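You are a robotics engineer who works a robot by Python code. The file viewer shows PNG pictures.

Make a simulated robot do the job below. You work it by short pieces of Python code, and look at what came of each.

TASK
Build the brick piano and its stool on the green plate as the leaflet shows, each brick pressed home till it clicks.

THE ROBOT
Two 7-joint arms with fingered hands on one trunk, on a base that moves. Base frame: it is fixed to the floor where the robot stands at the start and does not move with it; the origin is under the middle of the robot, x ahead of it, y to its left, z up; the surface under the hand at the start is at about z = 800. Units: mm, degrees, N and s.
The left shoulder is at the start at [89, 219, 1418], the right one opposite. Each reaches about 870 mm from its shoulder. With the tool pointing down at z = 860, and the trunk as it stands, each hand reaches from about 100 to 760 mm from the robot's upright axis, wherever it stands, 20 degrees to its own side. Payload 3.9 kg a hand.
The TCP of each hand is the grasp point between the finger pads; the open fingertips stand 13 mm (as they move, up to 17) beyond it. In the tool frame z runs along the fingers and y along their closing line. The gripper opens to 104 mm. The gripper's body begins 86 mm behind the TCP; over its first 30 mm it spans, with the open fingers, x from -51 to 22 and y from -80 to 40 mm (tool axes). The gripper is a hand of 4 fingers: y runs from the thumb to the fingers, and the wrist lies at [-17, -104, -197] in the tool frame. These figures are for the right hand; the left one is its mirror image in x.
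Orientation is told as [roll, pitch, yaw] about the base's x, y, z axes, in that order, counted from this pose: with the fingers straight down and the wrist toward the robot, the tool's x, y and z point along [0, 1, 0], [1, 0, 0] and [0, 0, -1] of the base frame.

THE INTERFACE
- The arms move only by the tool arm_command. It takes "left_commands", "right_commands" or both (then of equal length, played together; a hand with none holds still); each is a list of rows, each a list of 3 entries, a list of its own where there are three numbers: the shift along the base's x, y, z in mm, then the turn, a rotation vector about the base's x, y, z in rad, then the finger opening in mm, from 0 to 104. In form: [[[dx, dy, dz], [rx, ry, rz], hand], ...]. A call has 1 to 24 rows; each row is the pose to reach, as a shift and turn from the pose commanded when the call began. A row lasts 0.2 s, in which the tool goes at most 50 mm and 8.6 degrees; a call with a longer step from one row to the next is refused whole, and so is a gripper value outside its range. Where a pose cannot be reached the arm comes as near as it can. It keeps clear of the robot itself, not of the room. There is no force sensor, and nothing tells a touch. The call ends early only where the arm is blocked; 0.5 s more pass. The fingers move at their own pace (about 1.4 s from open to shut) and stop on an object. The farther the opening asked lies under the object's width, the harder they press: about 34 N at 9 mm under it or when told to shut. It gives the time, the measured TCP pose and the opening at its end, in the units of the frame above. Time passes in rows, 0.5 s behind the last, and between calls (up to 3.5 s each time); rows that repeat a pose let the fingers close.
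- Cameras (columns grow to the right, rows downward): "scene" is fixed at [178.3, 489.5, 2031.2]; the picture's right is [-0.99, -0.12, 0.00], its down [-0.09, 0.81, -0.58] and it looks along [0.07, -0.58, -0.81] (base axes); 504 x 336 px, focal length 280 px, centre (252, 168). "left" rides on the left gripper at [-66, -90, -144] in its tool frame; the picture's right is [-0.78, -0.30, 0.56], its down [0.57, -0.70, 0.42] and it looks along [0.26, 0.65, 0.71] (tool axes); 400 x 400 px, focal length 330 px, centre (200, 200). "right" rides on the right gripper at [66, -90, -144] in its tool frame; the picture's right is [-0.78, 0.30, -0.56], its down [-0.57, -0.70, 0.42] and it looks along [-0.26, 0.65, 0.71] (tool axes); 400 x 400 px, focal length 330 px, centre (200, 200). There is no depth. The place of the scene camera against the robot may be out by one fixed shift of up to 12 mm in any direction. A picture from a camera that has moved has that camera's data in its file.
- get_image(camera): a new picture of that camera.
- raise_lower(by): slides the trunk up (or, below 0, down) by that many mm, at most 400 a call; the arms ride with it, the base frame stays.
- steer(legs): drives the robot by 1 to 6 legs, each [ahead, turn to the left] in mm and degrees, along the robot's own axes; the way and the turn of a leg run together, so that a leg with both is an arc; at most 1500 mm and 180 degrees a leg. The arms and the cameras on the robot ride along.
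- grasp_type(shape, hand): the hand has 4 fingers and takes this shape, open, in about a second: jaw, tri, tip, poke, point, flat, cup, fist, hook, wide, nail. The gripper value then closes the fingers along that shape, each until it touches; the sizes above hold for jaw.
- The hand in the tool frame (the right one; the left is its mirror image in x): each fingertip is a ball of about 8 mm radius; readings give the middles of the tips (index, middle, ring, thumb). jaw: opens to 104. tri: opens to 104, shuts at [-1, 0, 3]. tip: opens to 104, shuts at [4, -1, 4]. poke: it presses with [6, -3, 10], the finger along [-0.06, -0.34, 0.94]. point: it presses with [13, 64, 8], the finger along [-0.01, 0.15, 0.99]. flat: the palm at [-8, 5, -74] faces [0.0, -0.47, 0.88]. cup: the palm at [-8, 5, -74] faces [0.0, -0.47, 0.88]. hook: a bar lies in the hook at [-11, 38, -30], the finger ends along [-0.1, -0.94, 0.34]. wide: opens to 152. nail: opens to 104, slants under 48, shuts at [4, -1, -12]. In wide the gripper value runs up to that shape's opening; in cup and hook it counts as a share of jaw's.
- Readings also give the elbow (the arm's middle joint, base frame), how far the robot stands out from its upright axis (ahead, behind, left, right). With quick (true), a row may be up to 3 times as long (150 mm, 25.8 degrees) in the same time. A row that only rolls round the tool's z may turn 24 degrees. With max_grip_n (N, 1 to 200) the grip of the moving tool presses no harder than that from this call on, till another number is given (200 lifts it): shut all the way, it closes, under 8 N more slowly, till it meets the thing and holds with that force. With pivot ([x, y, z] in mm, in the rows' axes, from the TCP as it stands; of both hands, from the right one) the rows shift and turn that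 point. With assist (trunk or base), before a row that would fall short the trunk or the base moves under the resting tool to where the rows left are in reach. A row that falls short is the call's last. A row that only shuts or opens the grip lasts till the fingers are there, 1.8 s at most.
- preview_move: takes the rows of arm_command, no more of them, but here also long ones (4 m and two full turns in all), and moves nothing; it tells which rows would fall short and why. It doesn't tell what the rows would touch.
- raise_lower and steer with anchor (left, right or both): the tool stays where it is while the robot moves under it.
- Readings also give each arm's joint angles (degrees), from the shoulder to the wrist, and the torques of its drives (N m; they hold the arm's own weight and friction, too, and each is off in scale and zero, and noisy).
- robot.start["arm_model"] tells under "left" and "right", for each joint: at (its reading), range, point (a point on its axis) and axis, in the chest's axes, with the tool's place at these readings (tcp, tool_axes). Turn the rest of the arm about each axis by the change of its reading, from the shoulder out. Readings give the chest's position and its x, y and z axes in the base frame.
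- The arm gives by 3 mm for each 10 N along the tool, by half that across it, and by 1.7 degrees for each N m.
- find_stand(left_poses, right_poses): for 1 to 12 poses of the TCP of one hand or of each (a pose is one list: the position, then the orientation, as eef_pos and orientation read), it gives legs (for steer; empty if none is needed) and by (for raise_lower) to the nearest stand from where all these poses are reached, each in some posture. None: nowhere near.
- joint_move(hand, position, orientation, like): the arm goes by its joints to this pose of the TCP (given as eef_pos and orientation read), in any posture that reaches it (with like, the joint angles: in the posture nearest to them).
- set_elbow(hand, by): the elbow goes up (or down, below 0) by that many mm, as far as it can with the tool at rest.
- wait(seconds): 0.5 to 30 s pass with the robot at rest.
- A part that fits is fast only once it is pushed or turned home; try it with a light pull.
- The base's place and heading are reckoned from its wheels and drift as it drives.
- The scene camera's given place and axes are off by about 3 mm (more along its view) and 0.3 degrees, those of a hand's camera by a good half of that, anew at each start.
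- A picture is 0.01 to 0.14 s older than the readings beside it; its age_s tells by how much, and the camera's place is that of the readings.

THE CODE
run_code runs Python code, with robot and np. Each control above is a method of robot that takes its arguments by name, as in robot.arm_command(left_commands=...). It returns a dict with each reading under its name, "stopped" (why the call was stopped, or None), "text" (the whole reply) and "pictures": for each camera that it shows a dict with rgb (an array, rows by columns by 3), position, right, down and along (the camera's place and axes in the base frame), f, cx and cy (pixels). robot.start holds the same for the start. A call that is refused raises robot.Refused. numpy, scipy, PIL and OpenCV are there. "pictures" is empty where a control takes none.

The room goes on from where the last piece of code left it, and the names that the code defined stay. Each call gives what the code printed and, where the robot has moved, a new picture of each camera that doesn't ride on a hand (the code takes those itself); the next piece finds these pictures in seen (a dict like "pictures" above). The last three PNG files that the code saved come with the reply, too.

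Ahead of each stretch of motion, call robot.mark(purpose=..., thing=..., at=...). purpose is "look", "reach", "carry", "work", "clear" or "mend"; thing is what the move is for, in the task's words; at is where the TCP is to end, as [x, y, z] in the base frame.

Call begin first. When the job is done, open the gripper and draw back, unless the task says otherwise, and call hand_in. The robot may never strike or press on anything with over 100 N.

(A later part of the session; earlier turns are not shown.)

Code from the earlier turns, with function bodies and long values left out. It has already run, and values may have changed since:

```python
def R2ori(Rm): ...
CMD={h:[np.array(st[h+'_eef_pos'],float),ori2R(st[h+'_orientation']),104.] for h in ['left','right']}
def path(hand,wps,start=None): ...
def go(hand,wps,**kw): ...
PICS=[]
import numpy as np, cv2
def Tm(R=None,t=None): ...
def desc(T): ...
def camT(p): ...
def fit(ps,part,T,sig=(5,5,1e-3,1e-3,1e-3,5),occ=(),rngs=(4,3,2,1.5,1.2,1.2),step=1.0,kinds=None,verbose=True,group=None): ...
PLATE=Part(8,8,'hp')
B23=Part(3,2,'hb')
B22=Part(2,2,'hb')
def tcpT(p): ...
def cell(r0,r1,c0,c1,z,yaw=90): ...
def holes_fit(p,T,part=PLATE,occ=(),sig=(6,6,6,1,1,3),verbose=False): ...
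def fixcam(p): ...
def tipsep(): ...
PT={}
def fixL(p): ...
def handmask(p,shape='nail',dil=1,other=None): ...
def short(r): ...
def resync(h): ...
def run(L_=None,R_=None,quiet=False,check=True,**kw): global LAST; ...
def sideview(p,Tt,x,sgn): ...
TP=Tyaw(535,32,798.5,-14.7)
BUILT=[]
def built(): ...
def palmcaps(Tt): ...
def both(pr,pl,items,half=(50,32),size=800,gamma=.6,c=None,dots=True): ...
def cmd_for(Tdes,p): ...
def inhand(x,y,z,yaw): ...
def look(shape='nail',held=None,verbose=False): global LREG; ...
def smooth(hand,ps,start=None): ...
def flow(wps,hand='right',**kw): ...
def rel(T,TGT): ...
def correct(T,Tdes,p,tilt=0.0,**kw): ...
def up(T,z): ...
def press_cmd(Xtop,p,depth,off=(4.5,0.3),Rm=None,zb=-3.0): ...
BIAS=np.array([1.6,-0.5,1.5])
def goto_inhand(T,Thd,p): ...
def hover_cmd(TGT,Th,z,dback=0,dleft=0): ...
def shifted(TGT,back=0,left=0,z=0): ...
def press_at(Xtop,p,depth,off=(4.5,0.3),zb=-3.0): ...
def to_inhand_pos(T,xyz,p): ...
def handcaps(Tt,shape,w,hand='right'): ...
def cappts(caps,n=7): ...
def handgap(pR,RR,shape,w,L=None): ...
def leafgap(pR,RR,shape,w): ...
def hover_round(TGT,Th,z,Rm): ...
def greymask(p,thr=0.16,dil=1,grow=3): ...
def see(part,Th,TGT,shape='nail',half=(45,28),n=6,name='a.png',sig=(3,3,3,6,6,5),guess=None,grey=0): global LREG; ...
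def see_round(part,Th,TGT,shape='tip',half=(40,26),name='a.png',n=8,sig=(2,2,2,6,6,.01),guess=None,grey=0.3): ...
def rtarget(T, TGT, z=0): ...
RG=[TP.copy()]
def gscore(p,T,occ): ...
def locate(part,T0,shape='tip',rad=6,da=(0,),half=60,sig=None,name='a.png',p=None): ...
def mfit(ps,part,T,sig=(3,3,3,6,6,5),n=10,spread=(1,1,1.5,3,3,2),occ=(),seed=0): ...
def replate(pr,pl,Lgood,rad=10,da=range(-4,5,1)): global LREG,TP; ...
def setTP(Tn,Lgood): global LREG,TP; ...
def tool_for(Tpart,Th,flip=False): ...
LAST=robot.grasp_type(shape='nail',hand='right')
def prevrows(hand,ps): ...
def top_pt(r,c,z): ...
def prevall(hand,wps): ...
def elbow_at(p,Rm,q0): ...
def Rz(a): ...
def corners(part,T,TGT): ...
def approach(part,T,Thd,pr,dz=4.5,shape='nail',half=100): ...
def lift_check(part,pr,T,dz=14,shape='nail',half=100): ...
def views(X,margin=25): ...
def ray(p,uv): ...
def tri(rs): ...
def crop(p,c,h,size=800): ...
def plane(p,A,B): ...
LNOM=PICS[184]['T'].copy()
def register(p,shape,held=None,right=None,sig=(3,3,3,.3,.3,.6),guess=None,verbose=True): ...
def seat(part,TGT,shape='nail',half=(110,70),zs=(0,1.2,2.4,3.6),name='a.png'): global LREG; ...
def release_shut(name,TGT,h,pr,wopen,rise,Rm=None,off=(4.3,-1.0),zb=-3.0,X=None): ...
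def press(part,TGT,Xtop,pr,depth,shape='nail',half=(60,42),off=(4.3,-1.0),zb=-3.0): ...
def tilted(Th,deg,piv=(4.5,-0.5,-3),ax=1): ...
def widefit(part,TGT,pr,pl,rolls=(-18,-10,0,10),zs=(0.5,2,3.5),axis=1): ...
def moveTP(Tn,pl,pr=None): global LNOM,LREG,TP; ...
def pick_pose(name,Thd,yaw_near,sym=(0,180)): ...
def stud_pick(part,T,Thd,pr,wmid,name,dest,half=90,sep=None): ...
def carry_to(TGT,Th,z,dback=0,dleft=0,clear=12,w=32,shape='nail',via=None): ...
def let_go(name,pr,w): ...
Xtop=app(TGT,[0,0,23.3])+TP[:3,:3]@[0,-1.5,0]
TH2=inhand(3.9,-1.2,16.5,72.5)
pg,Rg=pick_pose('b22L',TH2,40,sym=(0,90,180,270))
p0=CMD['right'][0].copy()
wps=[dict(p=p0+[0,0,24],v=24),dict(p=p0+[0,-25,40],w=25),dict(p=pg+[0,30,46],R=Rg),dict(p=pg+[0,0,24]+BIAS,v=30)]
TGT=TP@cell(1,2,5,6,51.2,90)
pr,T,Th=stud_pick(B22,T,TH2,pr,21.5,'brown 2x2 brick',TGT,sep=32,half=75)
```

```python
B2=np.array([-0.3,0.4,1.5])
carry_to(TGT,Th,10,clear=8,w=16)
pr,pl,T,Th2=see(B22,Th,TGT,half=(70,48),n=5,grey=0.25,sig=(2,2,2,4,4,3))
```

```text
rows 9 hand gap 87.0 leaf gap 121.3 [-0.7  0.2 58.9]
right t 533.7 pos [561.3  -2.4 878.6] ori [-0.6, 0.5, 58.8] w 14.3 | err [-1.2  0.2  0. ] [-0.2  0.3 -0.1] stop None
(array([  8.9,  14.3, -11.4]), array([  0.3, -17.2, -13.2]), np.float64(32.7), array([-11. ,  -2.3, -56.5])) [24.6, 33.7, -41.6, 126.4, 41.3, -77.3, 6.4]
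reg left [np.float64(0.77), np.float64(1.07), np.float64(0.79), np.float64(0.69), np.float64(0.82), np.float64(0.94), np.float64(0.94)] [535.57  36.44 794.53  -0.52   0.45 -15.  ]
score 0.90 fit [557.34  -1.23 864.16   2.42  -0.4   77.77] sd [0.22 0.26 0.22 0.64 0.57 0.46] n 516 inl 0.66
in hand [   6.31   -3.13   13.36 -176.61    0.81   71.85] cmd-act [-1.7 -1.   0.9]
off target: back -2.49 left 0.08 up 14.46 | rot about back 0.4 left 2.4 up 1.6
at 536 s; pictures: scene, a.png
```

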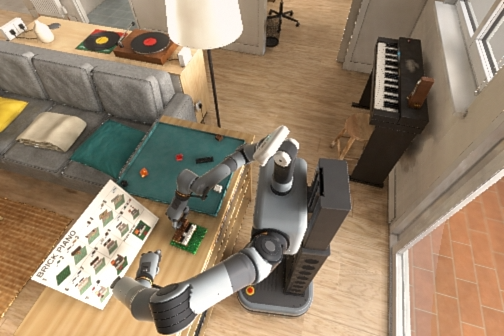

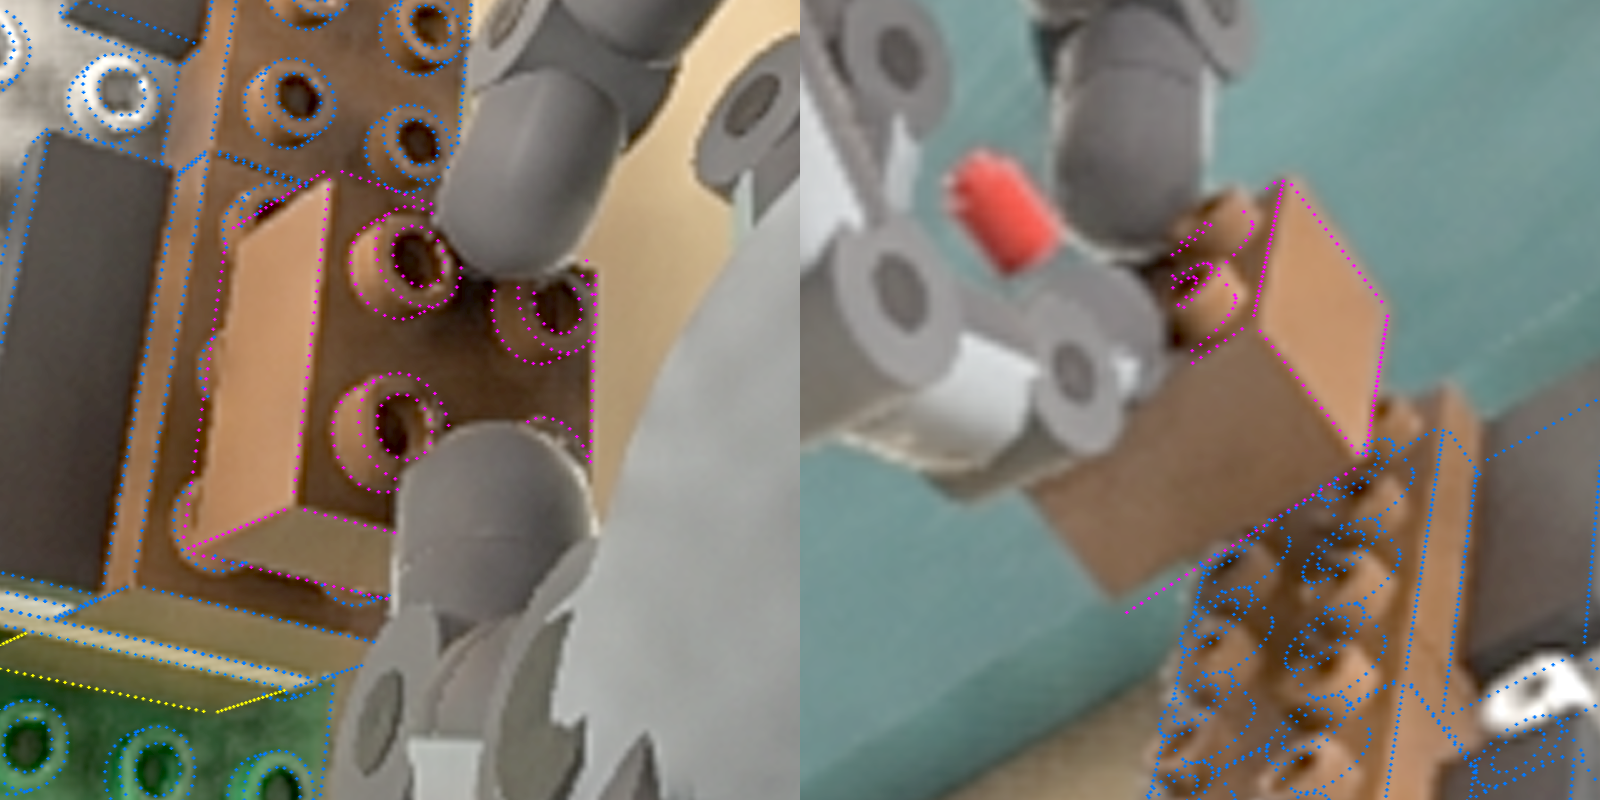

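```python
lp=[q for q in PICS if q['cam']=='left' and 'T' in q and q.get('gs',0)>1.7]
for q in lp[-9:]: print(q['id'],desc(q['T']),round(q['gs'],2))
print(desc(LNOM))
LH=[q['T'].copy() for q in lp[-4:]]
def register(p,shape,held=None,right=None,sig=(3,3,3,.3,.3,.6),guess=None,verbose=True):
    p.pop('T',None); (fixcam if p['cam']=='right' else fixL)(p); p['T0']=p['T'].copy()
    if p['cam']=='right': handmask(p,shape,2)
    else:
        p['T']=(LH[-1] if LH else p['T']).copy()
        handmask(p,'nail',3,other=(tcpT(right),right['tips'],shape) if right is not None else None)
        if right is not None: p['caps']=palmcaps(tcpT(right))
    occ=[held] if held else []
    def one(T,holes,sg=sig):
        if holes: T=holes_fit(p,T,occ=occ+[(a,T@b) for a,b in BUILT],sig=(3,3,3,.3,.3,.6))
        T=fit([p],None,T,sig=sg,occ=occ,rngs=(2,1.5,1.2,1.2),step=1.5,group=[(PLATE,np.eye(4))]+BUILT,verbose=False)
        return gscore(p,T,occ),T
    top=lambda:max(x[0] for x in c)
    if p['cam']=='right':
        c=[one(RG[-1],False),one(RG[-1],True),one(TP if guess is None else guess,True)]
        b=max(c,key=lambda x:x[0])[1]; ax=camT(p)[:3,2]
        if top()<1.75: c+=[one(Tm(None,ax*d)@b,False) for d in (-2.5,2.5)]
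    else:
        c=[one(TP,False)]
        for L in LH[-2:-6:-1]:
            if top()<1.75: c.append(one(p['T']@np.linalg.inv(L)@TP,False))
        if top()<1.75: c.append(one(TP,True))
        for d in (-1.5,1.5,-3,3,-4.5,4.5):
            if top()<1.65: c.append(one(Tm(None,[0.3*d,0,-d])@TP,False))
    s,T=max(c,key=lambda x:x[0]); p['gs']=s
    if verbose or s<1.5: print('reg',p['cam'],[round(float(x[0]),2) for x in c],desc(T))
    p['T']=TP@np.linalg.inv(T)@p['T']
    if s>1.5:
        if p['cam']=='right': RG.append(T)
        else: LH.append(p['T'].copy())
    return p
pr,pl,T,Th2=see(B22,Th,TGT,half=(70,48),n=5,grey=0.25,sig=(2,2,2,4,4,3)); print(pl['gs'],desc(pl['T']),desc(RG[-1]))
```

```text
230 [ 512.34  294.98  979.33 -124.82   40.96 -173.25] 1.92
232 [ 509.64  294.34  978.43 -124.65   40.73 -172.18] 1.9
234 [ 508.47  293.96  979.62 -124.82   40.9  -172.44] 1.88
236 [ 508.74  293.58  979.97 -124.83   40.96 -172.58] 1.88
242 [ 511.48  295.26  979.76 -124.9    40.96 -172.68] 1.99
244 [ 511.2   295.19  979.55 -124.86   40.95 -172.59] 1.99
246 [ 510.98  294.82  979.52 -124.84   40.95 -172.5 ] 1.93
248 [ 510.46  294.8   979.   -124.73   41.   -172.32] 1.93
250 [ 510.54  294.41  979.8  -124.78   40.93 -172.68] 1.95
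[ 512.25  294.98  979.19 -124.83   40.96 -173.26]
score 1.18 fit [560.49  -0.98 860.65   0.21   0.63  77.11] sd [0.17 0.2  0.18 0.54 0.47 0.39] n 534 inl 0.83
in hand [   3.77   -1.12   17.05 -178.82   -0.19   72.46] cmd-act [-1.6 -0.9  0.8]
off target: back 0.50 left 1.08 up 10.95 | rot about back -0.6 left 0.2 up 0.9
1.9500825204887633 [ 511.6   296.44  978.81 -124.7    40.98 -172.27] [532.11  34.3  797.79  -0.19   0.5  -14.52]
at 540 s; pictures: a.png
```

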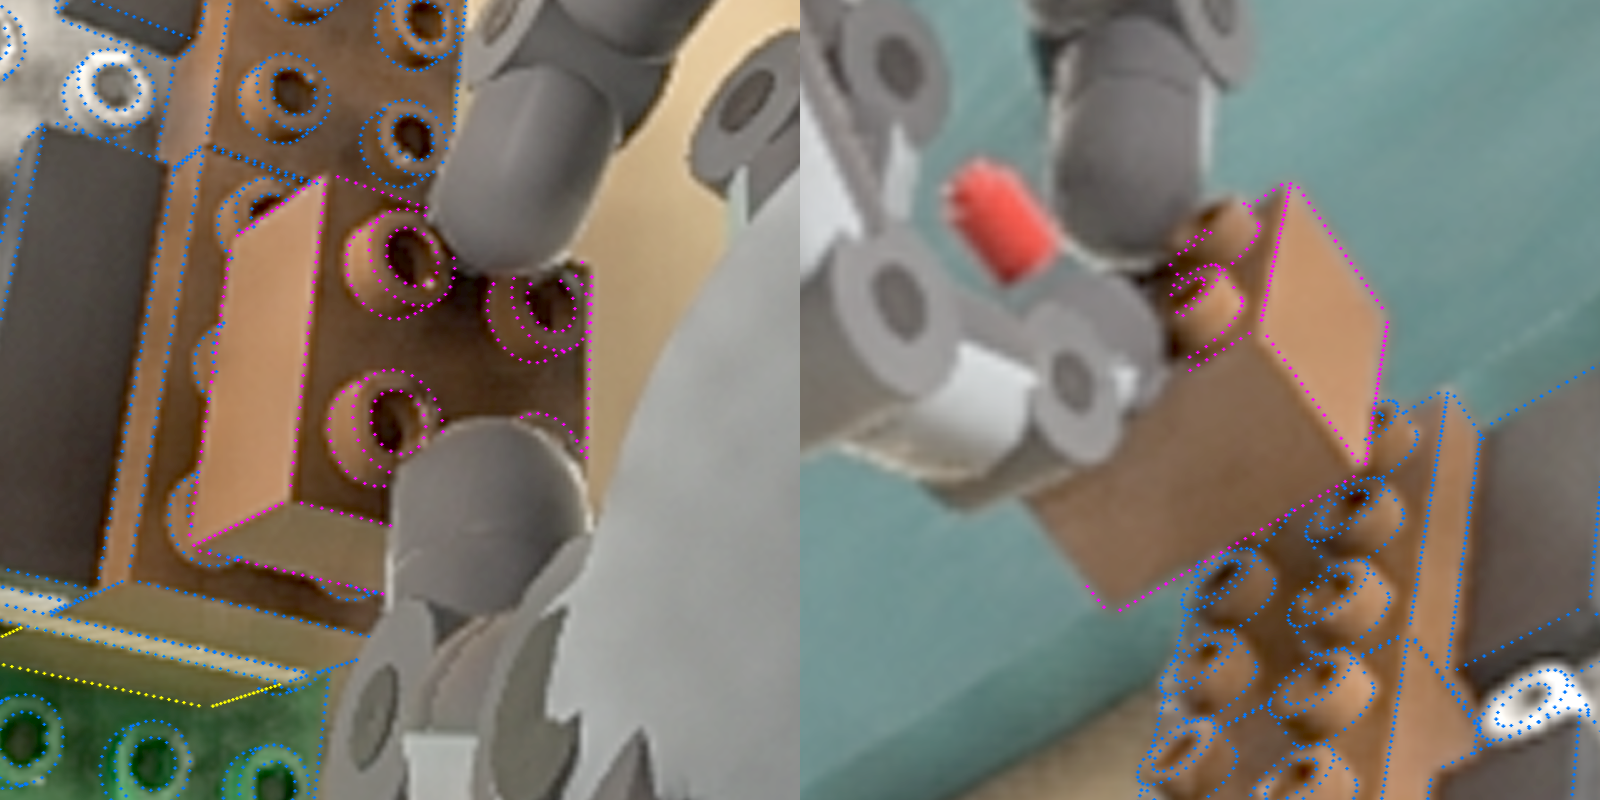

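```python
go('right',[correct(T,up(TGT,5.3),pr,tilt=0.5,v=3)])
pr,pl,T,Th2=see(B22,Th2,TGT,half=(70,48),n=3,grey=0.25,sig=(2,2,2,4,4,3))
```

```text
right t 542.6 pos [560.8  -3.7 873.6] ori [-0.9, 0.0, 58.0] w 13.6 | err [-0.9 -0.   0.7] [-0.2 -0.1  0.1] stop None
score 1.20 fit [560.43  -1.81 855.52   0.11   0.58  76.23] sd [0.18 0.2  0.18 0.54 0.47 0.39] n 521 inl 0.81
in hand [   3.82   -1.16   17.05 -178.65   -0.22   72.48] cmd-act [-2.3 -1.1  0.2]
off target: back 0.64 left 0.26 up 5.82 | rot about back -0.6 left 0.1 up 0.0
at 545 s; pictures: scene, a.png
```

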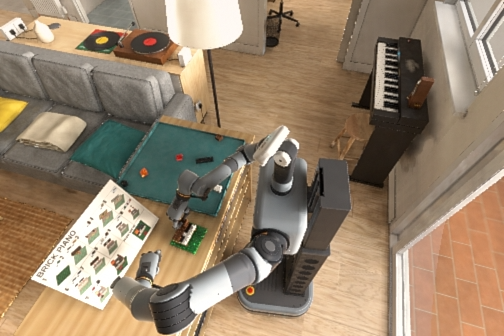

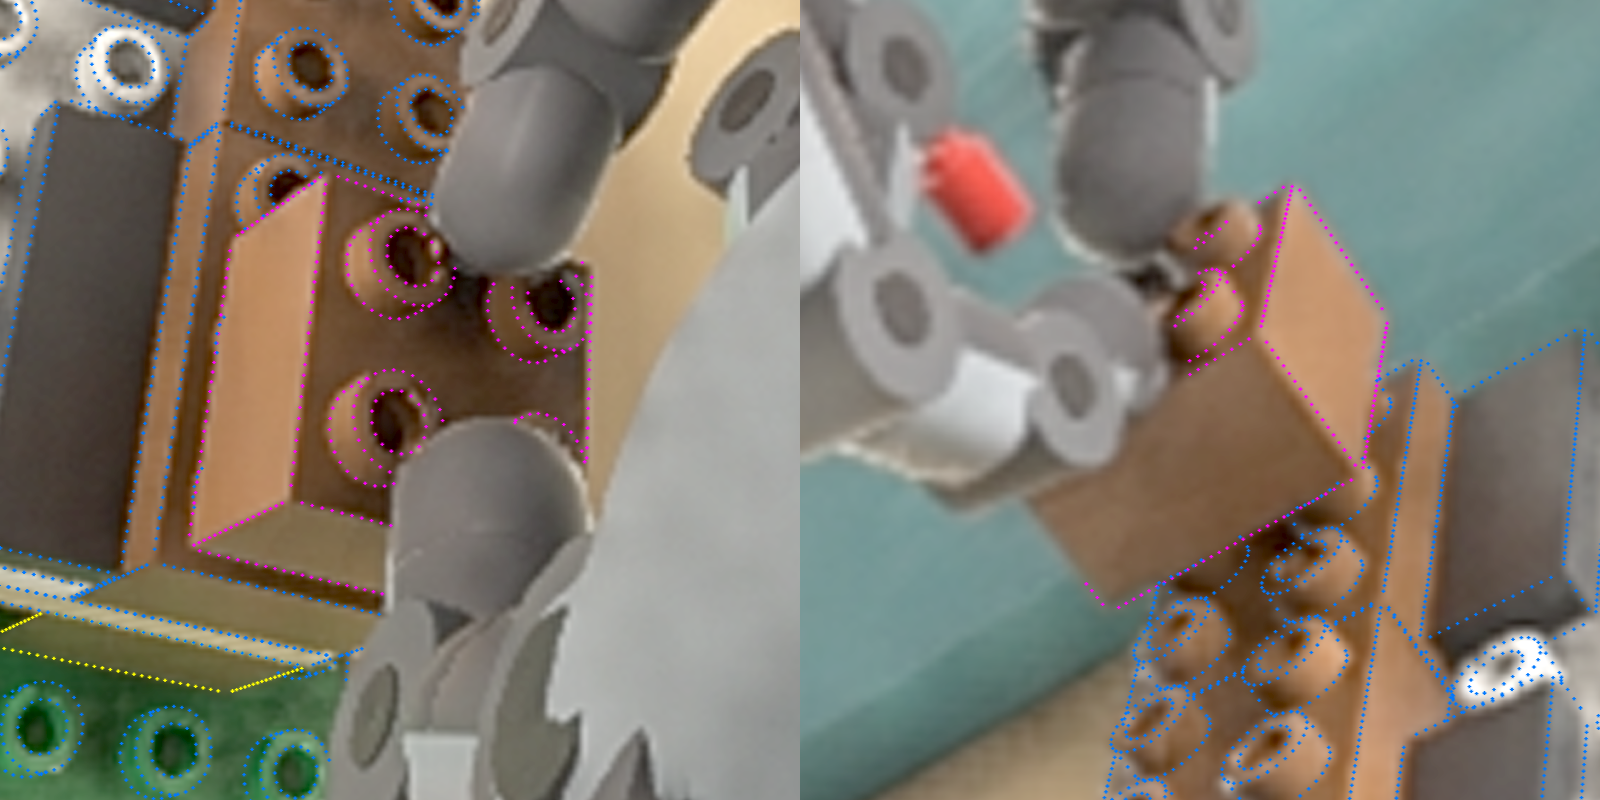

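```python
wp=correct(T,shifted(TGT,-0.2,0,4.6),pr,tilt=0.3)
go('right',[wp,dict(p=wp['p']+[0,0,-1.8])])
pr,pl,T,Th2=see(B22,Th2,TGT,half=(70,48),n=3,grey=0.25,sig=(2,2,2,4,4,3))
```

```text
right t 547.5 pos [560.9  -5.  871.8] ori [-0.9, 0.0, 58.0] w 13.6 | err [ 0.1 -1.2  1.9] [-0.4  0.   0.1] stop None
score 1.18 fit [560.4   -2.6  853.76   0.22  -0.1   76.45] sd [0.17 0.2  0.18 0.53 0.47 0.4 ] n 535 inl 0.82
in hand [   3.92   -1.03   17.01 -178.46    0.34   72.3 ] cmd-act [-3.2 -0.2 -1. ]
off target: back 0.80 left -0.51 up 4.06 | rot about back 0.1 left 0.2 up 0.3
at 550 s; pictures: scene, a.png
```

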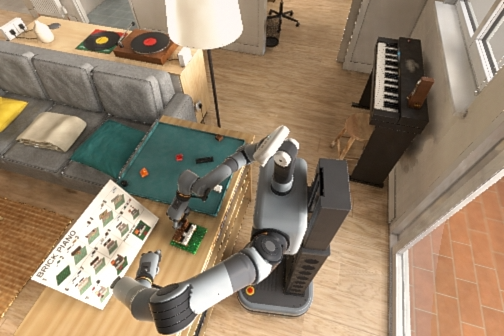

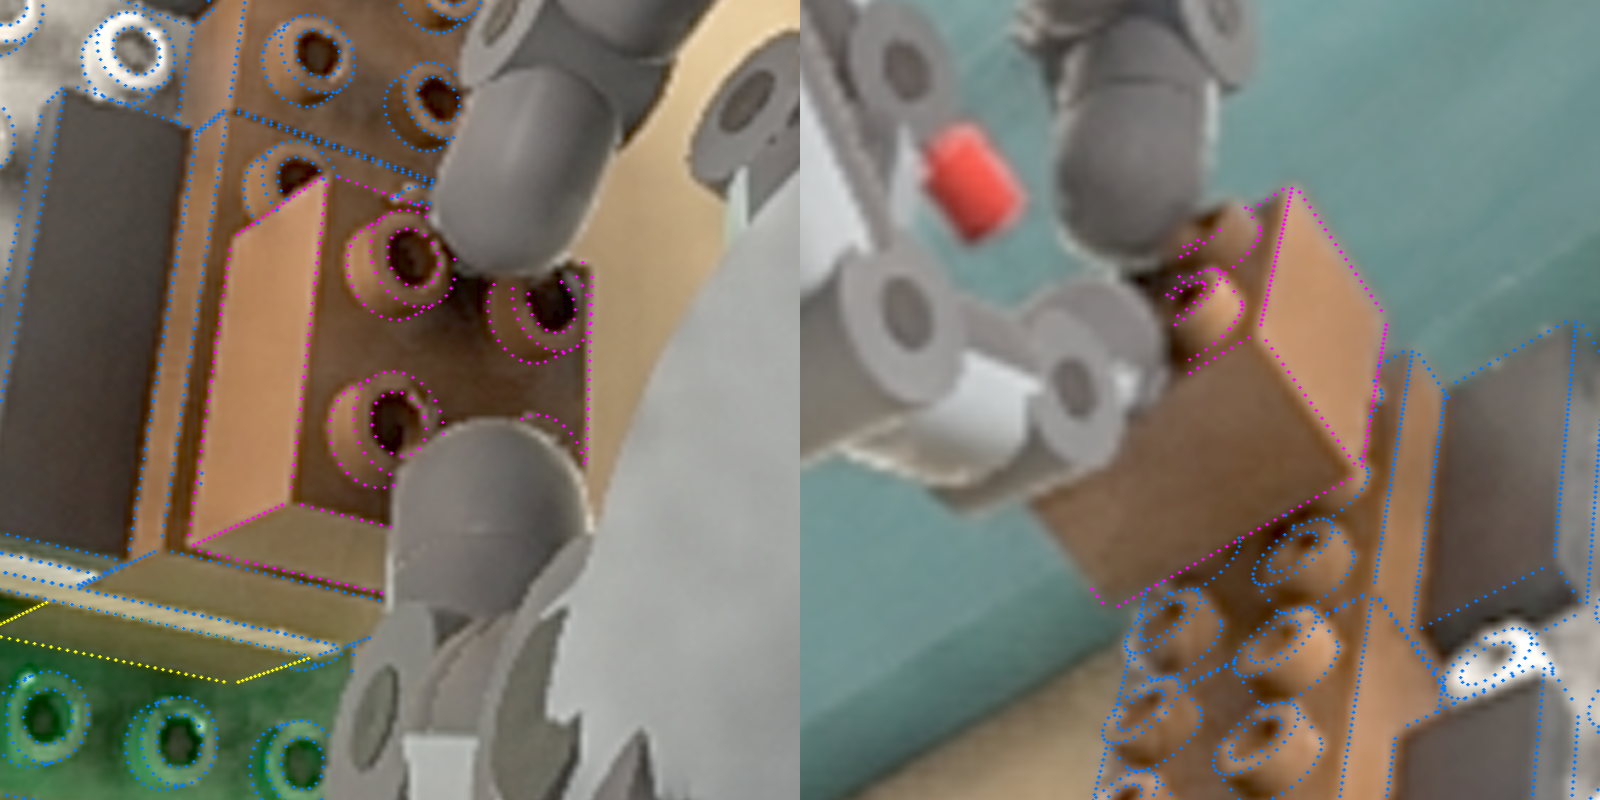

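```python
wp=correct(T,shifted(TGT,-0.2,0.1,4.06),pr,tilt=0.0)
go('right',[dict(p=wp['p']+[0,0,0.8],R=wp['R'],n=2)])
pr,pl,T,Th2=see(B22,Th2,TGT,half=(70,48),n=3,grey=0.25,sig=(2,2,2,4,4,3))
```

```text
right t 552.6 pos [560.2  -4.1 870.4] ori [-0.5, -0.2, 57.5] w 13.5 | err [ 0.3 -1.1 -0.3] [-0.   0.3 -0.2] stop None
score 1.16 fit [559.53  -1.96 853.19   0.99   0.08  76.22] sd [0.18 0.2  0.19 0.55 0.47 0.4 ] n 537 inl 0.80
in hand [   4.02   -1.28   16.92 -177.99   -0.2    72.21] cmd-act [-3.4 -0.   0.5]
off target: back -0.19 left -0.10 up 3.49 | rot about back -0.1 left 1.0 up 0.0
at 555 s; pictures: scene, a.png
```

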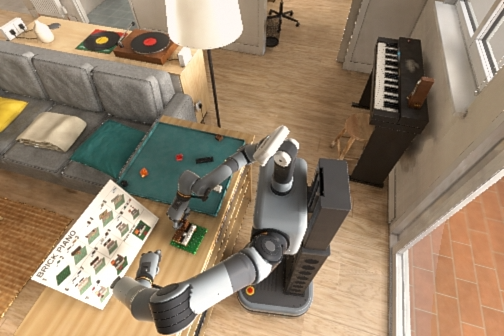

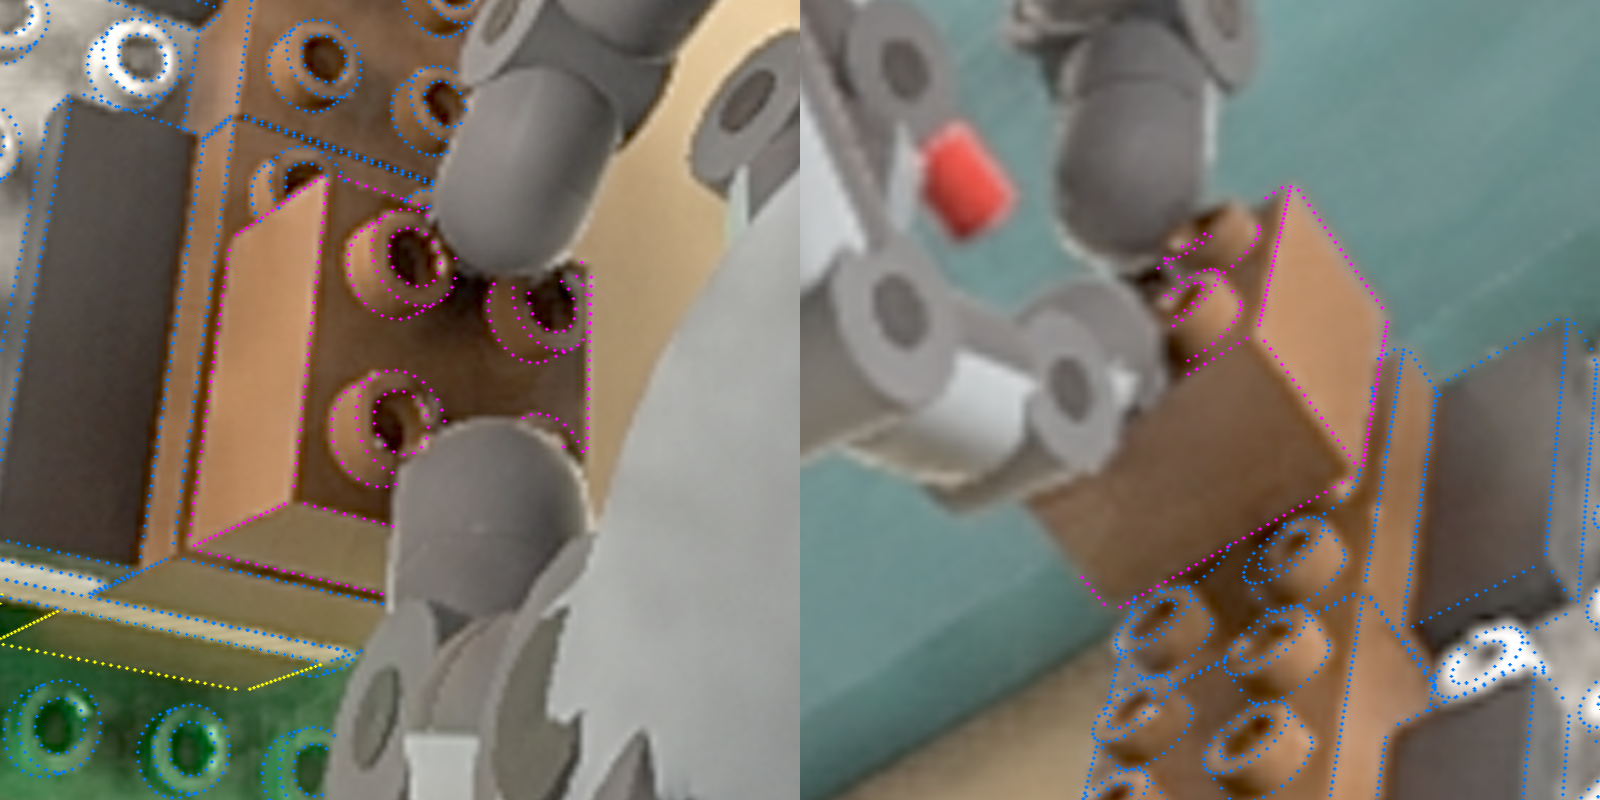

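```python
def press_in_place(part,TGT,name,depth,half=(70,48)):
    pc=CMD['right'][0]+[0,0,-depth]
    robot.mark(purpose='work',thing=name,at=list(pc))
    go('right',[dict(p=pc,v=4)])
    pr,pl,T=seat(part,TGT,half=half); print(tipsep(),corners(part,T,TGT)); return pr,pl,T
pr,pl,T=press_in_place(B22,TGT,'brown 2x2 brick',16)
```

```text
right t 556.0 pos [559.5  -2.2 865.5] ori [-1.2, -0.7, 57.5] w 16.7 | err [-0.4  0.8 10.8] [ 0.  -0.6 -0.2] stop None
score 1.08 reg 2.07 1.92 tool [563.56  -2.22 864.83 179.04   1.52 148.26] cmd-act [ -3.6  -0.8 -10.1]
off target: back 0.05 left -0.06 up -0.24 | rot about back 0.1 left 0.2 up 0.1
(array([  7.9,  13.2, -12.4]), array([  0.3, -18. , -13.6]), np.float64(32.1), array([-11. ,  -2.3, -56.5])) [([16.0, -16.0], -0.17), ([48.0, -16.0], -0.29), ([16.0, -48.0], -0.2), ([48.0, -48.0], -0.32)]
at 556 s; pictures: scene, a.png
```

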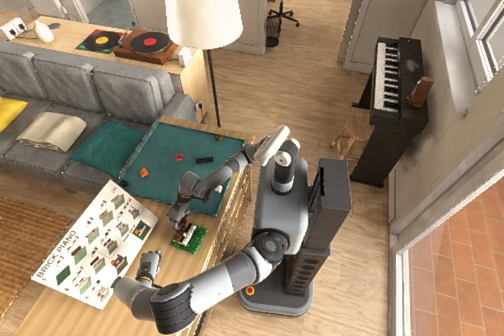

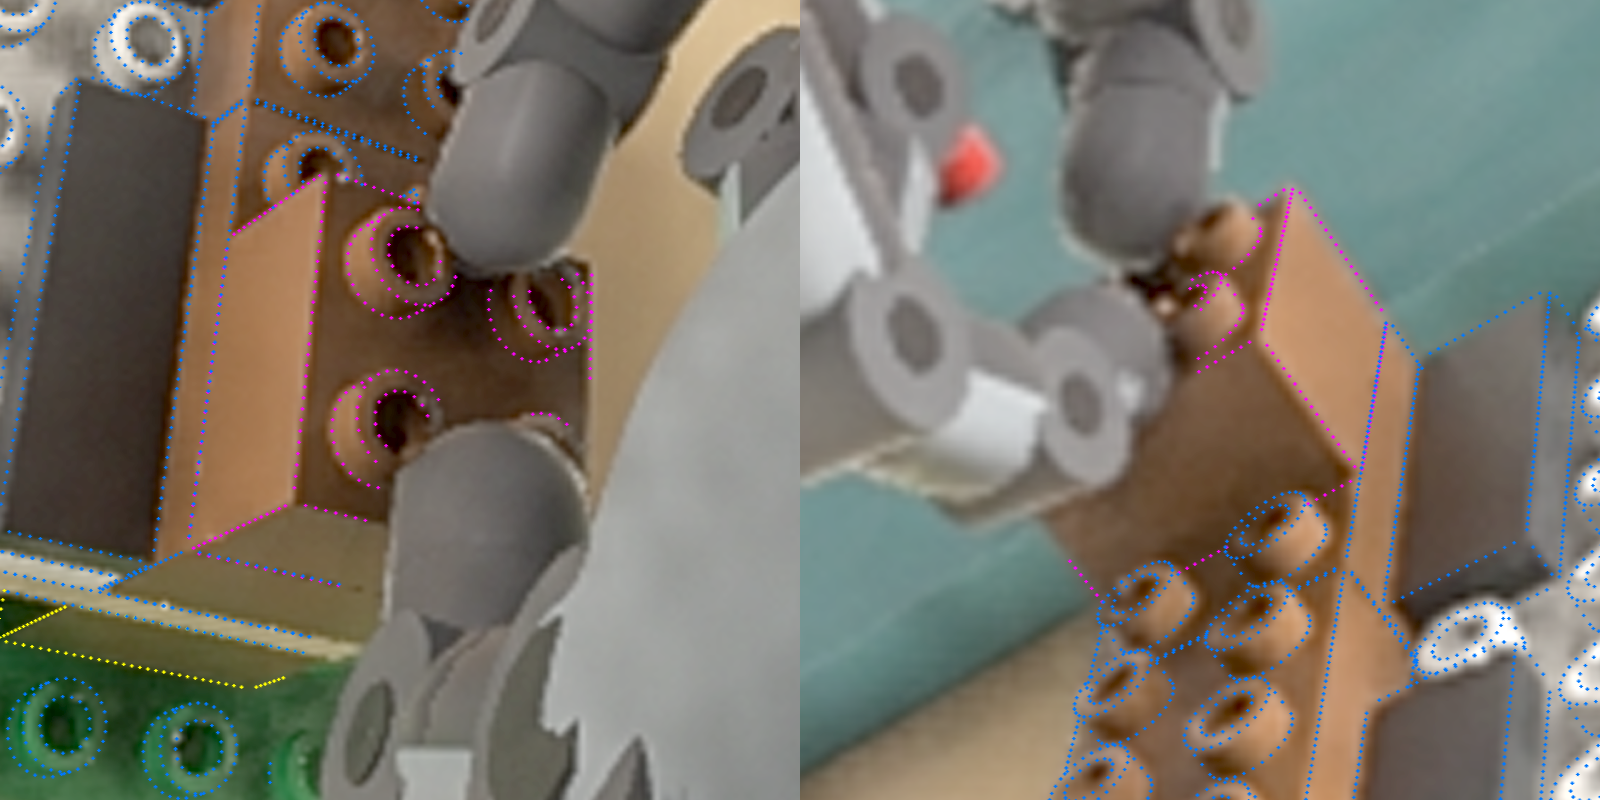

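```python
BUILT.append((B22,cell(1,2,5,6,51.2,90)))
let_go('brown 2x2 brick',pr,25)
p0=CMD['right'][0].copy()
for yn in (61,-28):
  for tl in (0,-8,8):
    Thd=tilted(TH2,tl,ax=0)
    pg,Rg=pick_pose('w22',Thd,yn,sym=(0,90,180,270))
    wps=[dict(p=p0+[0,0,16],v=16),dict(p=p0+[-4,-28,26]),dict(p=pg+[35,30,50],R=Rg),dict(p=pg+[0,0,24]+BIAS,v=30),dict(p=pg-[0,0,2])]
    print(yn,tl,pg.round(1),R2ori(Rg).round(1),prevall('right',wps))
```

```text
right t 557.8 pos [557.7  -2.3 865.7] ori [-1.1, -0.1, 57.6] w 24.8 | err [-2.2  0.7 -0.3] [-0.4 -0.2 -0.1] stop None
61 0 [ 449.2 -224.7  822.5] [ 0. -0. 61.] (10, 'every row is in reach')
61 -8 [ 449.5 -224.8  823.1] [-7.6 -2.4 61.2] (10, "right hand would fall short: row 8, 9, 10 (row 8: the arm would meet the robot's body; short by 27.0 mm and 0.0 degrees; another posture of the arm reaches the last pose; with assist the robot looks for a place from which the rows are in reach)")
61 8 [ 448.7 -224.7  821.9] [ 7.6  2.4 61.2] (10, 'every row is in reach')
-28 0 [ 444.3 -227.9  822.5] [  0.   0. -29.] (16, "right hand would fall short: row 15 (row 15: the arm would meet the robot's body; short by 19.0 mm and 0.0 degrees; another posture of the arm reaches the last pose; with assist the robot looks for a place from which the rows are in reach)")
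-28 -8 [ 444.3 -228.3  823.1] [ -7.6  -2.4 -28.8] (16, 'every row is in reach')
-28 8 [ 444.4 -227.4  821.9] [  7.6   2.4 -28.8] (16, "right hand would fall short: row 14, 15, 16 (row 14: the arm would meet the robot's body; short by 24.0 mm and 0.0 degrees; another posture of the arm reaches the last pose; with assist the robot looks for a place from which the rows are in reach)")
at 558 s; pictures: scene
```

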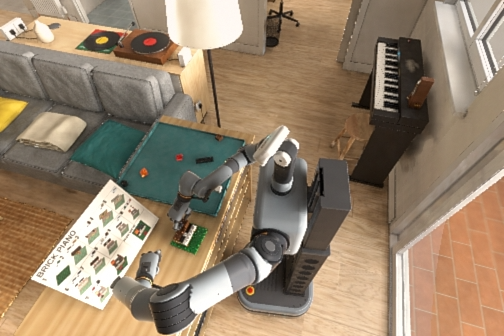

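```python
Thd=tilted(TH2,3,ax=0)
pg,Rg=pick_pose('w22',Thd,61,sym=(0,90,180,270))
wps=[dict(p=p0+[0,0,16],v=16),dict(p=p0+[-4,-28,26]),dict(p=pg+[35,30,50],R=Rg),dict(p=pg+[0,0,24]+BIAS,v=30)]
robot.mark(purpose='reach',thing='white 2x2 brick',at=list(pg))
flow(wps); print(LAST['right_joint angles'],LAST['right_elbow'])
pr,T=locate(B22,PT['w22'][1],shape='nail',rad=7,da=range(-4,5,2),half=75)
```

```text
right t 560.7 pos [ 450.1 -226.4  846.9] ori [2.6, 1.0, 61.2] w 25.5 | err [-0.5 -1.2 -0.9] [-0.2 -0.2  0.1] stop None
[-23.0, 55.6, 1.2, 143.5, 70.9, -69.6, -26.1] [99.1, -458.9, 1014.2]
fit [ 443.27 -223.37  805.69    0.     -0.     79.44] sd [0.34 0.22 0.69 0.01 0.01 0.38] n 418 inl 0.87
score 0.58 in hand [  4.7    1.45  39.52 177.16   0.27  71.76] (array([  8.6,  18.9, -11.8]), array([  0.3, -21. , -13.4]), np.float64(40.8), array([-11.1,  -2.2, -45.7]))
at 561 s; pictures: scene, a.png
```

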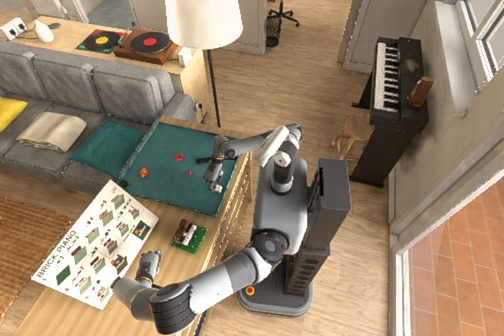

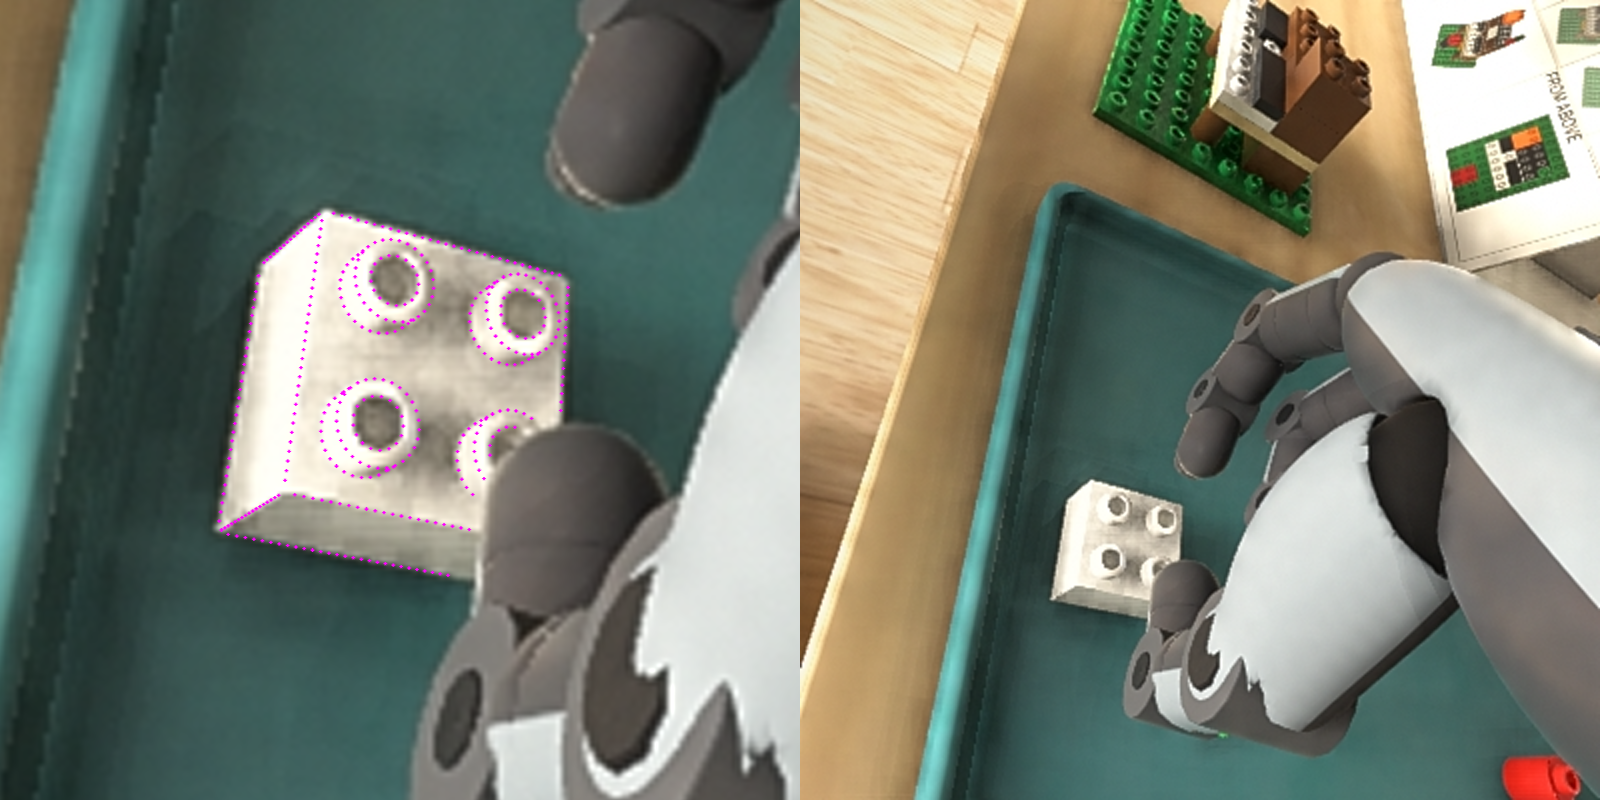

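```python
TGT=TP@cell(1,2,3,4,51.2,90)
pr,T,Th=stud_pick(B22,T,Thd,pr,21.5,'white 2x2 brick',TGT,sep=32,half=75); print(LAST['right_joint angles'])
```

```text
right t 563.6 pos [ 447.4 -223.   826.7] ori [2.9, 0.8, 61.7] w 25.5 | err [-1.7 -0.7 -2.1] [-0.2 -0.1 -0.1] stop None
fit [ 444.9  -222.61  806.15   -0.     -0.     79.56] sd [0.36 0.24 0.64 0.01 0.01 0.39] n 382 inl 0.88
score 0.54 in hand [  1.75  -0.64  20.74 176.89  -0.05  72.07] (array([  8.6,  18.9, -11.8]), array([  0.3, -21. , -13.4]), np.float64(40.8), array([-11.1,  -2.2, -45.7]))
right t 566.4 pos [ 449.2 -223.4  825.1] ori [2.9, 0.8, 61.7] w 15.9 | err [-0.8 -0.9  0.9] [-0.2 -0.1 -0.1] stop None
fit [ 444.78 -223.74  805.51   -0.36    0.06   79.5 ] sd [0.4  0.35 0.71 0.64 0.67 0.5 ] n 333 inl 0.88
score 0.49 in hand [  2.51  -0.81  16.99 176.54  -0.08  72.12] (array([  7.7,  14.3, -12. ]), array([  0.5, -18.2, -12.9]), np.float64(33.3), array([-10.7,  -3.5, -54.2]))
right t 567.5 pos [ 450.8 -224.1  834.6] ori [2.9, 0.8, 61.7] w 15.6 | err [ 0.8 -1.6 -1.6] [-0.2 -0.1 -0.1] stop None
fit [ 446.08 -222.73  817.61   -0.18   -0.58   79.47] sd [0.44 0.37 0.77 0.67 0.74 0.53] n 336 inl 0.84
score 0.47 in hand [  2.85  -0.8   16.9  176.85   0.47  72.14] (array([  7.7,  14.3, -12. ]), array([  0.5, -18.2, -12.9]), np.float64(33.3), array([-10.9,  -3. , -54.4]))
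[-22.8, 54.7, -0.7, 142.3, 69.9, -69.0, -27.5]
at 568 s; pictures: scene, a.png
```

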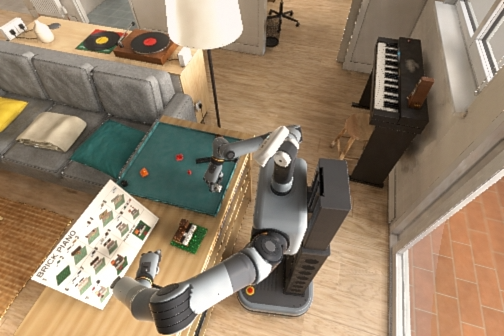

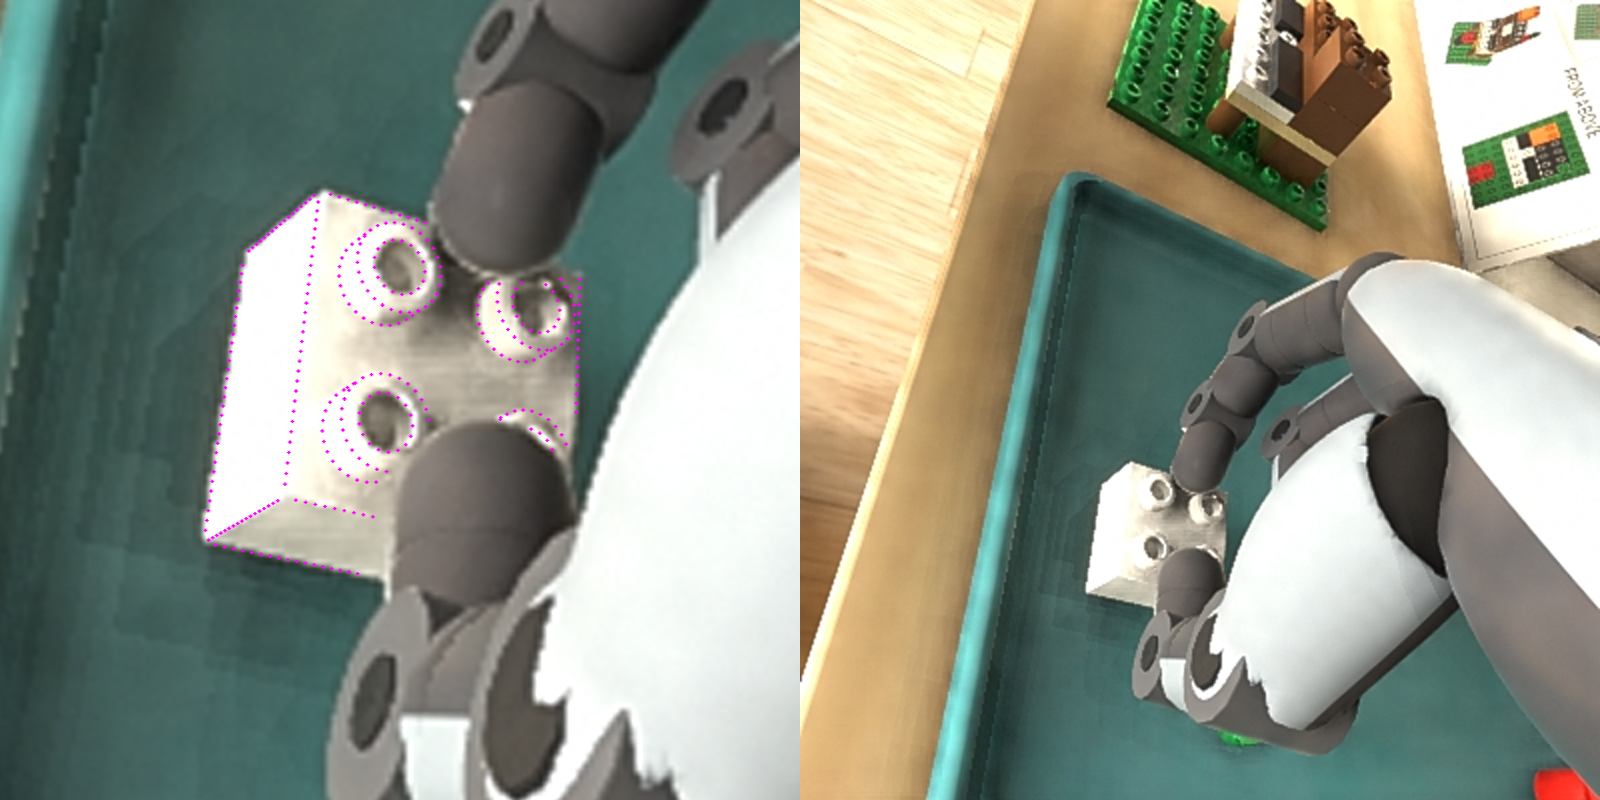

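```python
import inspect
print(desc(Th), desc(TGT))
ph,Rh=hover_cmd(TGT,Th,10,0,1.5); print(ph,R2ori(Rh))
for P_,T_ in BUILT: print(desc(T_).round(1))
```

```text
[  2.85  -0.8   16.9  176.85   0.47  72.14] [567.38  29.17 849.7    0.     0.    76.2 ]
[573.1082308   29.21892678 877.9165144 ] [ 2.85743655  1.40840376 58.38927959]
[ 8.   0.   6.4  0.   0.  90. ]
[32.   0.   6.4  0.   0.  90. ]
[-8.  40.   6.4  0.   0.  90. ]
[ -8.  -40.    6.4   0.    0.   90. ]
[16.  24.  25.6  0.   0.   0. ]
[ 16.  -24.   25.6   0.    0.    0. ]
[ 0.  0. 32.  0.  0. 90.]
[ 8.  32.  38.4  0.   0.  90. ]
[  8.  -24.   38.4   0.    0.   90. ]
[32. 24. 32.  0.  0. 90.]
[ 32. -24.  32.   0.   0.  90.]
[ 32.  -32.   51.2   0.    0.   90. ]
at 568 s; pictures: none, as the robot has not moved
```

```python
ph,Rh=hover_cmd(TGT,Th,25,0,2.0); ph=ph-BIAS+B2; p0=CMD['right'][0]
u=ph-p0; u[2]=0; u/=np.linalg.norm(u)
wps=[dict(p=p0+[16,8,18],v=20),dict(p=[515,-150,885],v=38),dict(p=[*(ph-u*50)[:2],ph[2]+9],R=Rh,v=38),dict(p=ph+[0,0,5]-u*6,v=28),dict(p=ph)]
ps=path('right',wps)
print(min(handgap(p,R_,'nail',16)[0] for p,R_,_ in ps),min(leafgap(p,R_,'nail',16) for p,R_,_ in ps),len(ps))
print(prevall('right',wps))
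print(handgap(ph-[0,0,30],Rh,'nail',25))
```

```text
51.4 132.9 12
(12, 'every row is in reach')
(np.float64(54.6), array([596.,  84., 894.]), array([610., 149., 927.]))
at 570 s; pictures: scene
```

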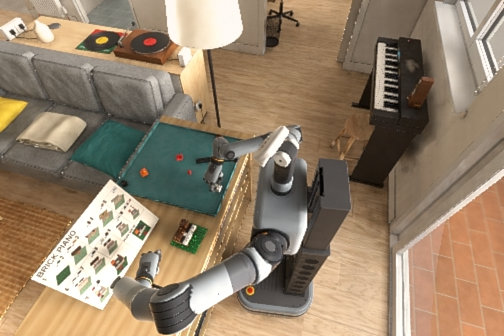

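```python
flow(wps); print(tipsep(),LAST['right_joint angles'])
pr,pl,T,Th=see(B22,Th,TGT,half=(70,55))
```

```text
right t 574.6 pos [569.7  30.8 893.8] ori [2.6, 1.3, 58.7] w 14.6 | err [-1.6  0.2  0.9] [-0.  -0.3  0.3] stop None
(array([  7.8,  14. , -10.8]), array([  1.1, -17.8, -12.5]), np.float64(32.5), array([-10.2,  -3.4, -56.7])) [31.9, 30.4, -43.8, 121.6, 45.1, -78.8, 11.0]
reg left [1.07, 1.2, 1.15, 1.2, 1.15, 1.04, 1.07, 0.67, 1.02, 1.08, 0.74, 1.01] [534.8   35.21 798.52   0.08  -0.07 -13.78]
score 0.94 fit [569.59  31.91 874.72   1.02   2.16  74.63] sd [0.17 0.2  0.14 0.52 0.49 0.39] n 668 inl 0.75
in hand [  3.61  -1.58  17.96 178.6   -1.68  74.53] cmd-act [-2.9 -0.7  0.4]
off target: back 1.50 left 3.19 up 25.02 | rot about back -2.1 left 1.1 up -1.6
at 577 s; pictures: scene, a.png
```

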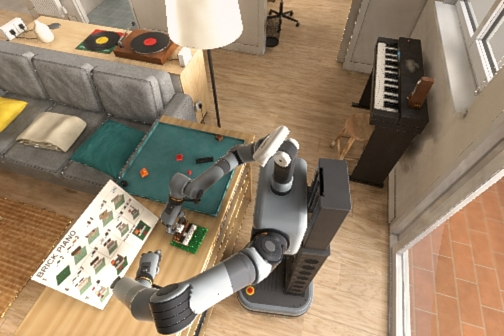

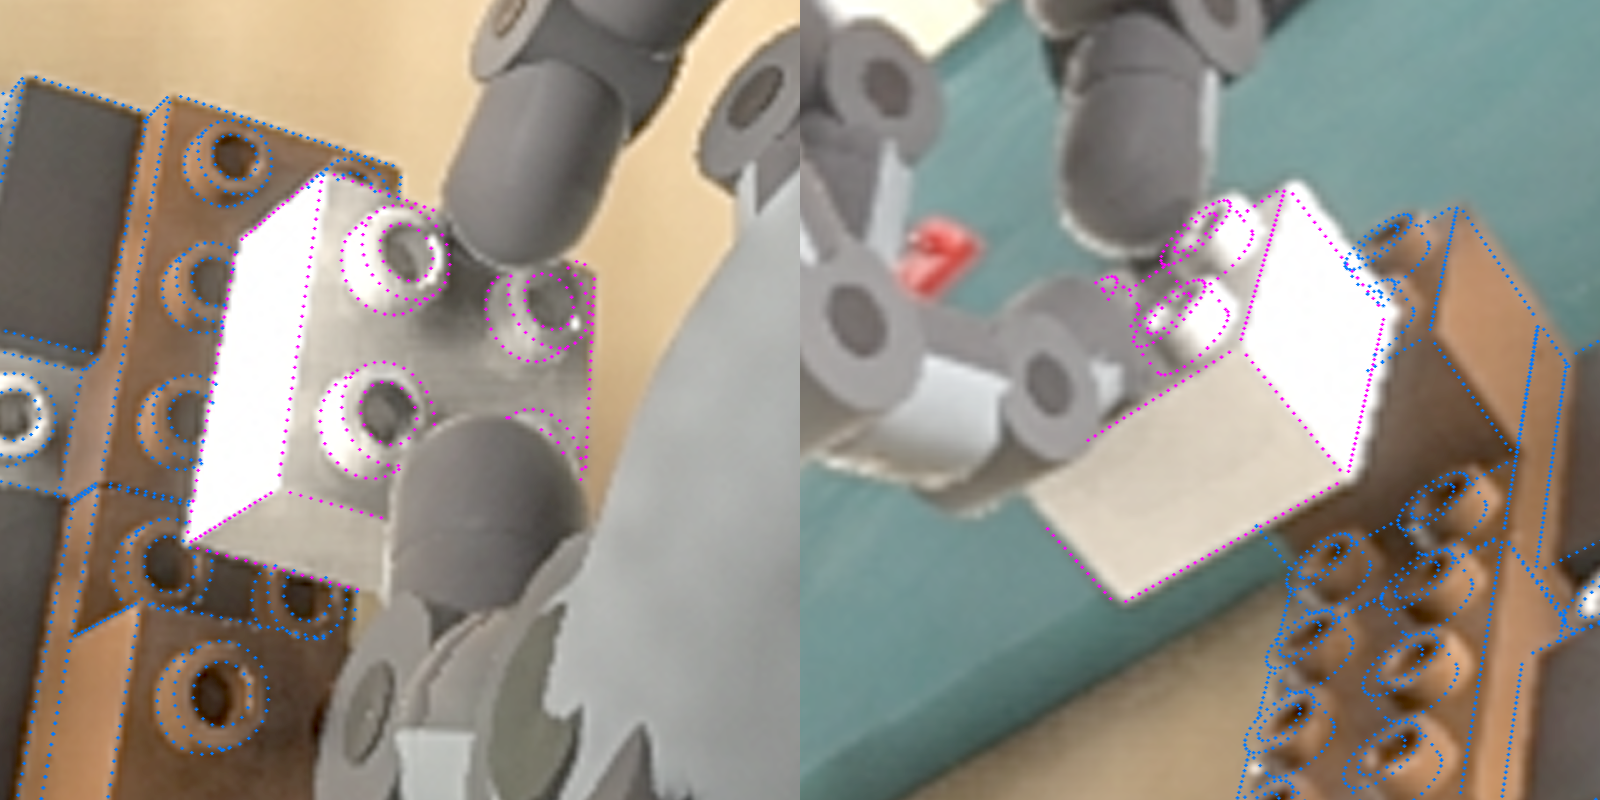

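```python
go('right',[correct(T,shifted(TGT,0,1.1,5.6),pr,tilt=0.7,v=7)])
pr,pl,T,Th=see(B22,Th,TGT,half=(70,55))
```

```text
right t 580.0 pos [568.   27.2 874.3] ori [2.6, -0.2, 59.9] w 14.1 | err [-1.1 -1.5  0.7] [-0.   0.  -0.1] stop None
reg left [1.07, 1.19, 1.16, 1.18, 1.16, 1.05, 1.06, 0.68, 1.0, 1.09, 0.78, 1.03] [534.98  35.15 798.53   0.07  -0.06 -13.74]
score 0.85 fit [568.92  29.97 854.68   0.8   -0.59  78.55] sd [0.2  0.28 0.17 0.67 0.56 0.49] n 608 inl 0.69
in hand [  3.11  -1.01  18.21 178.92  -0.44  71.86] cmd-act [-3.6 -0.2  0.8]
off target: back 1.31 left 1.14 up 4.98 | rot about back 0.6 left 0.8 up 2.4
at 582 s; pictures: scene, a.png
```

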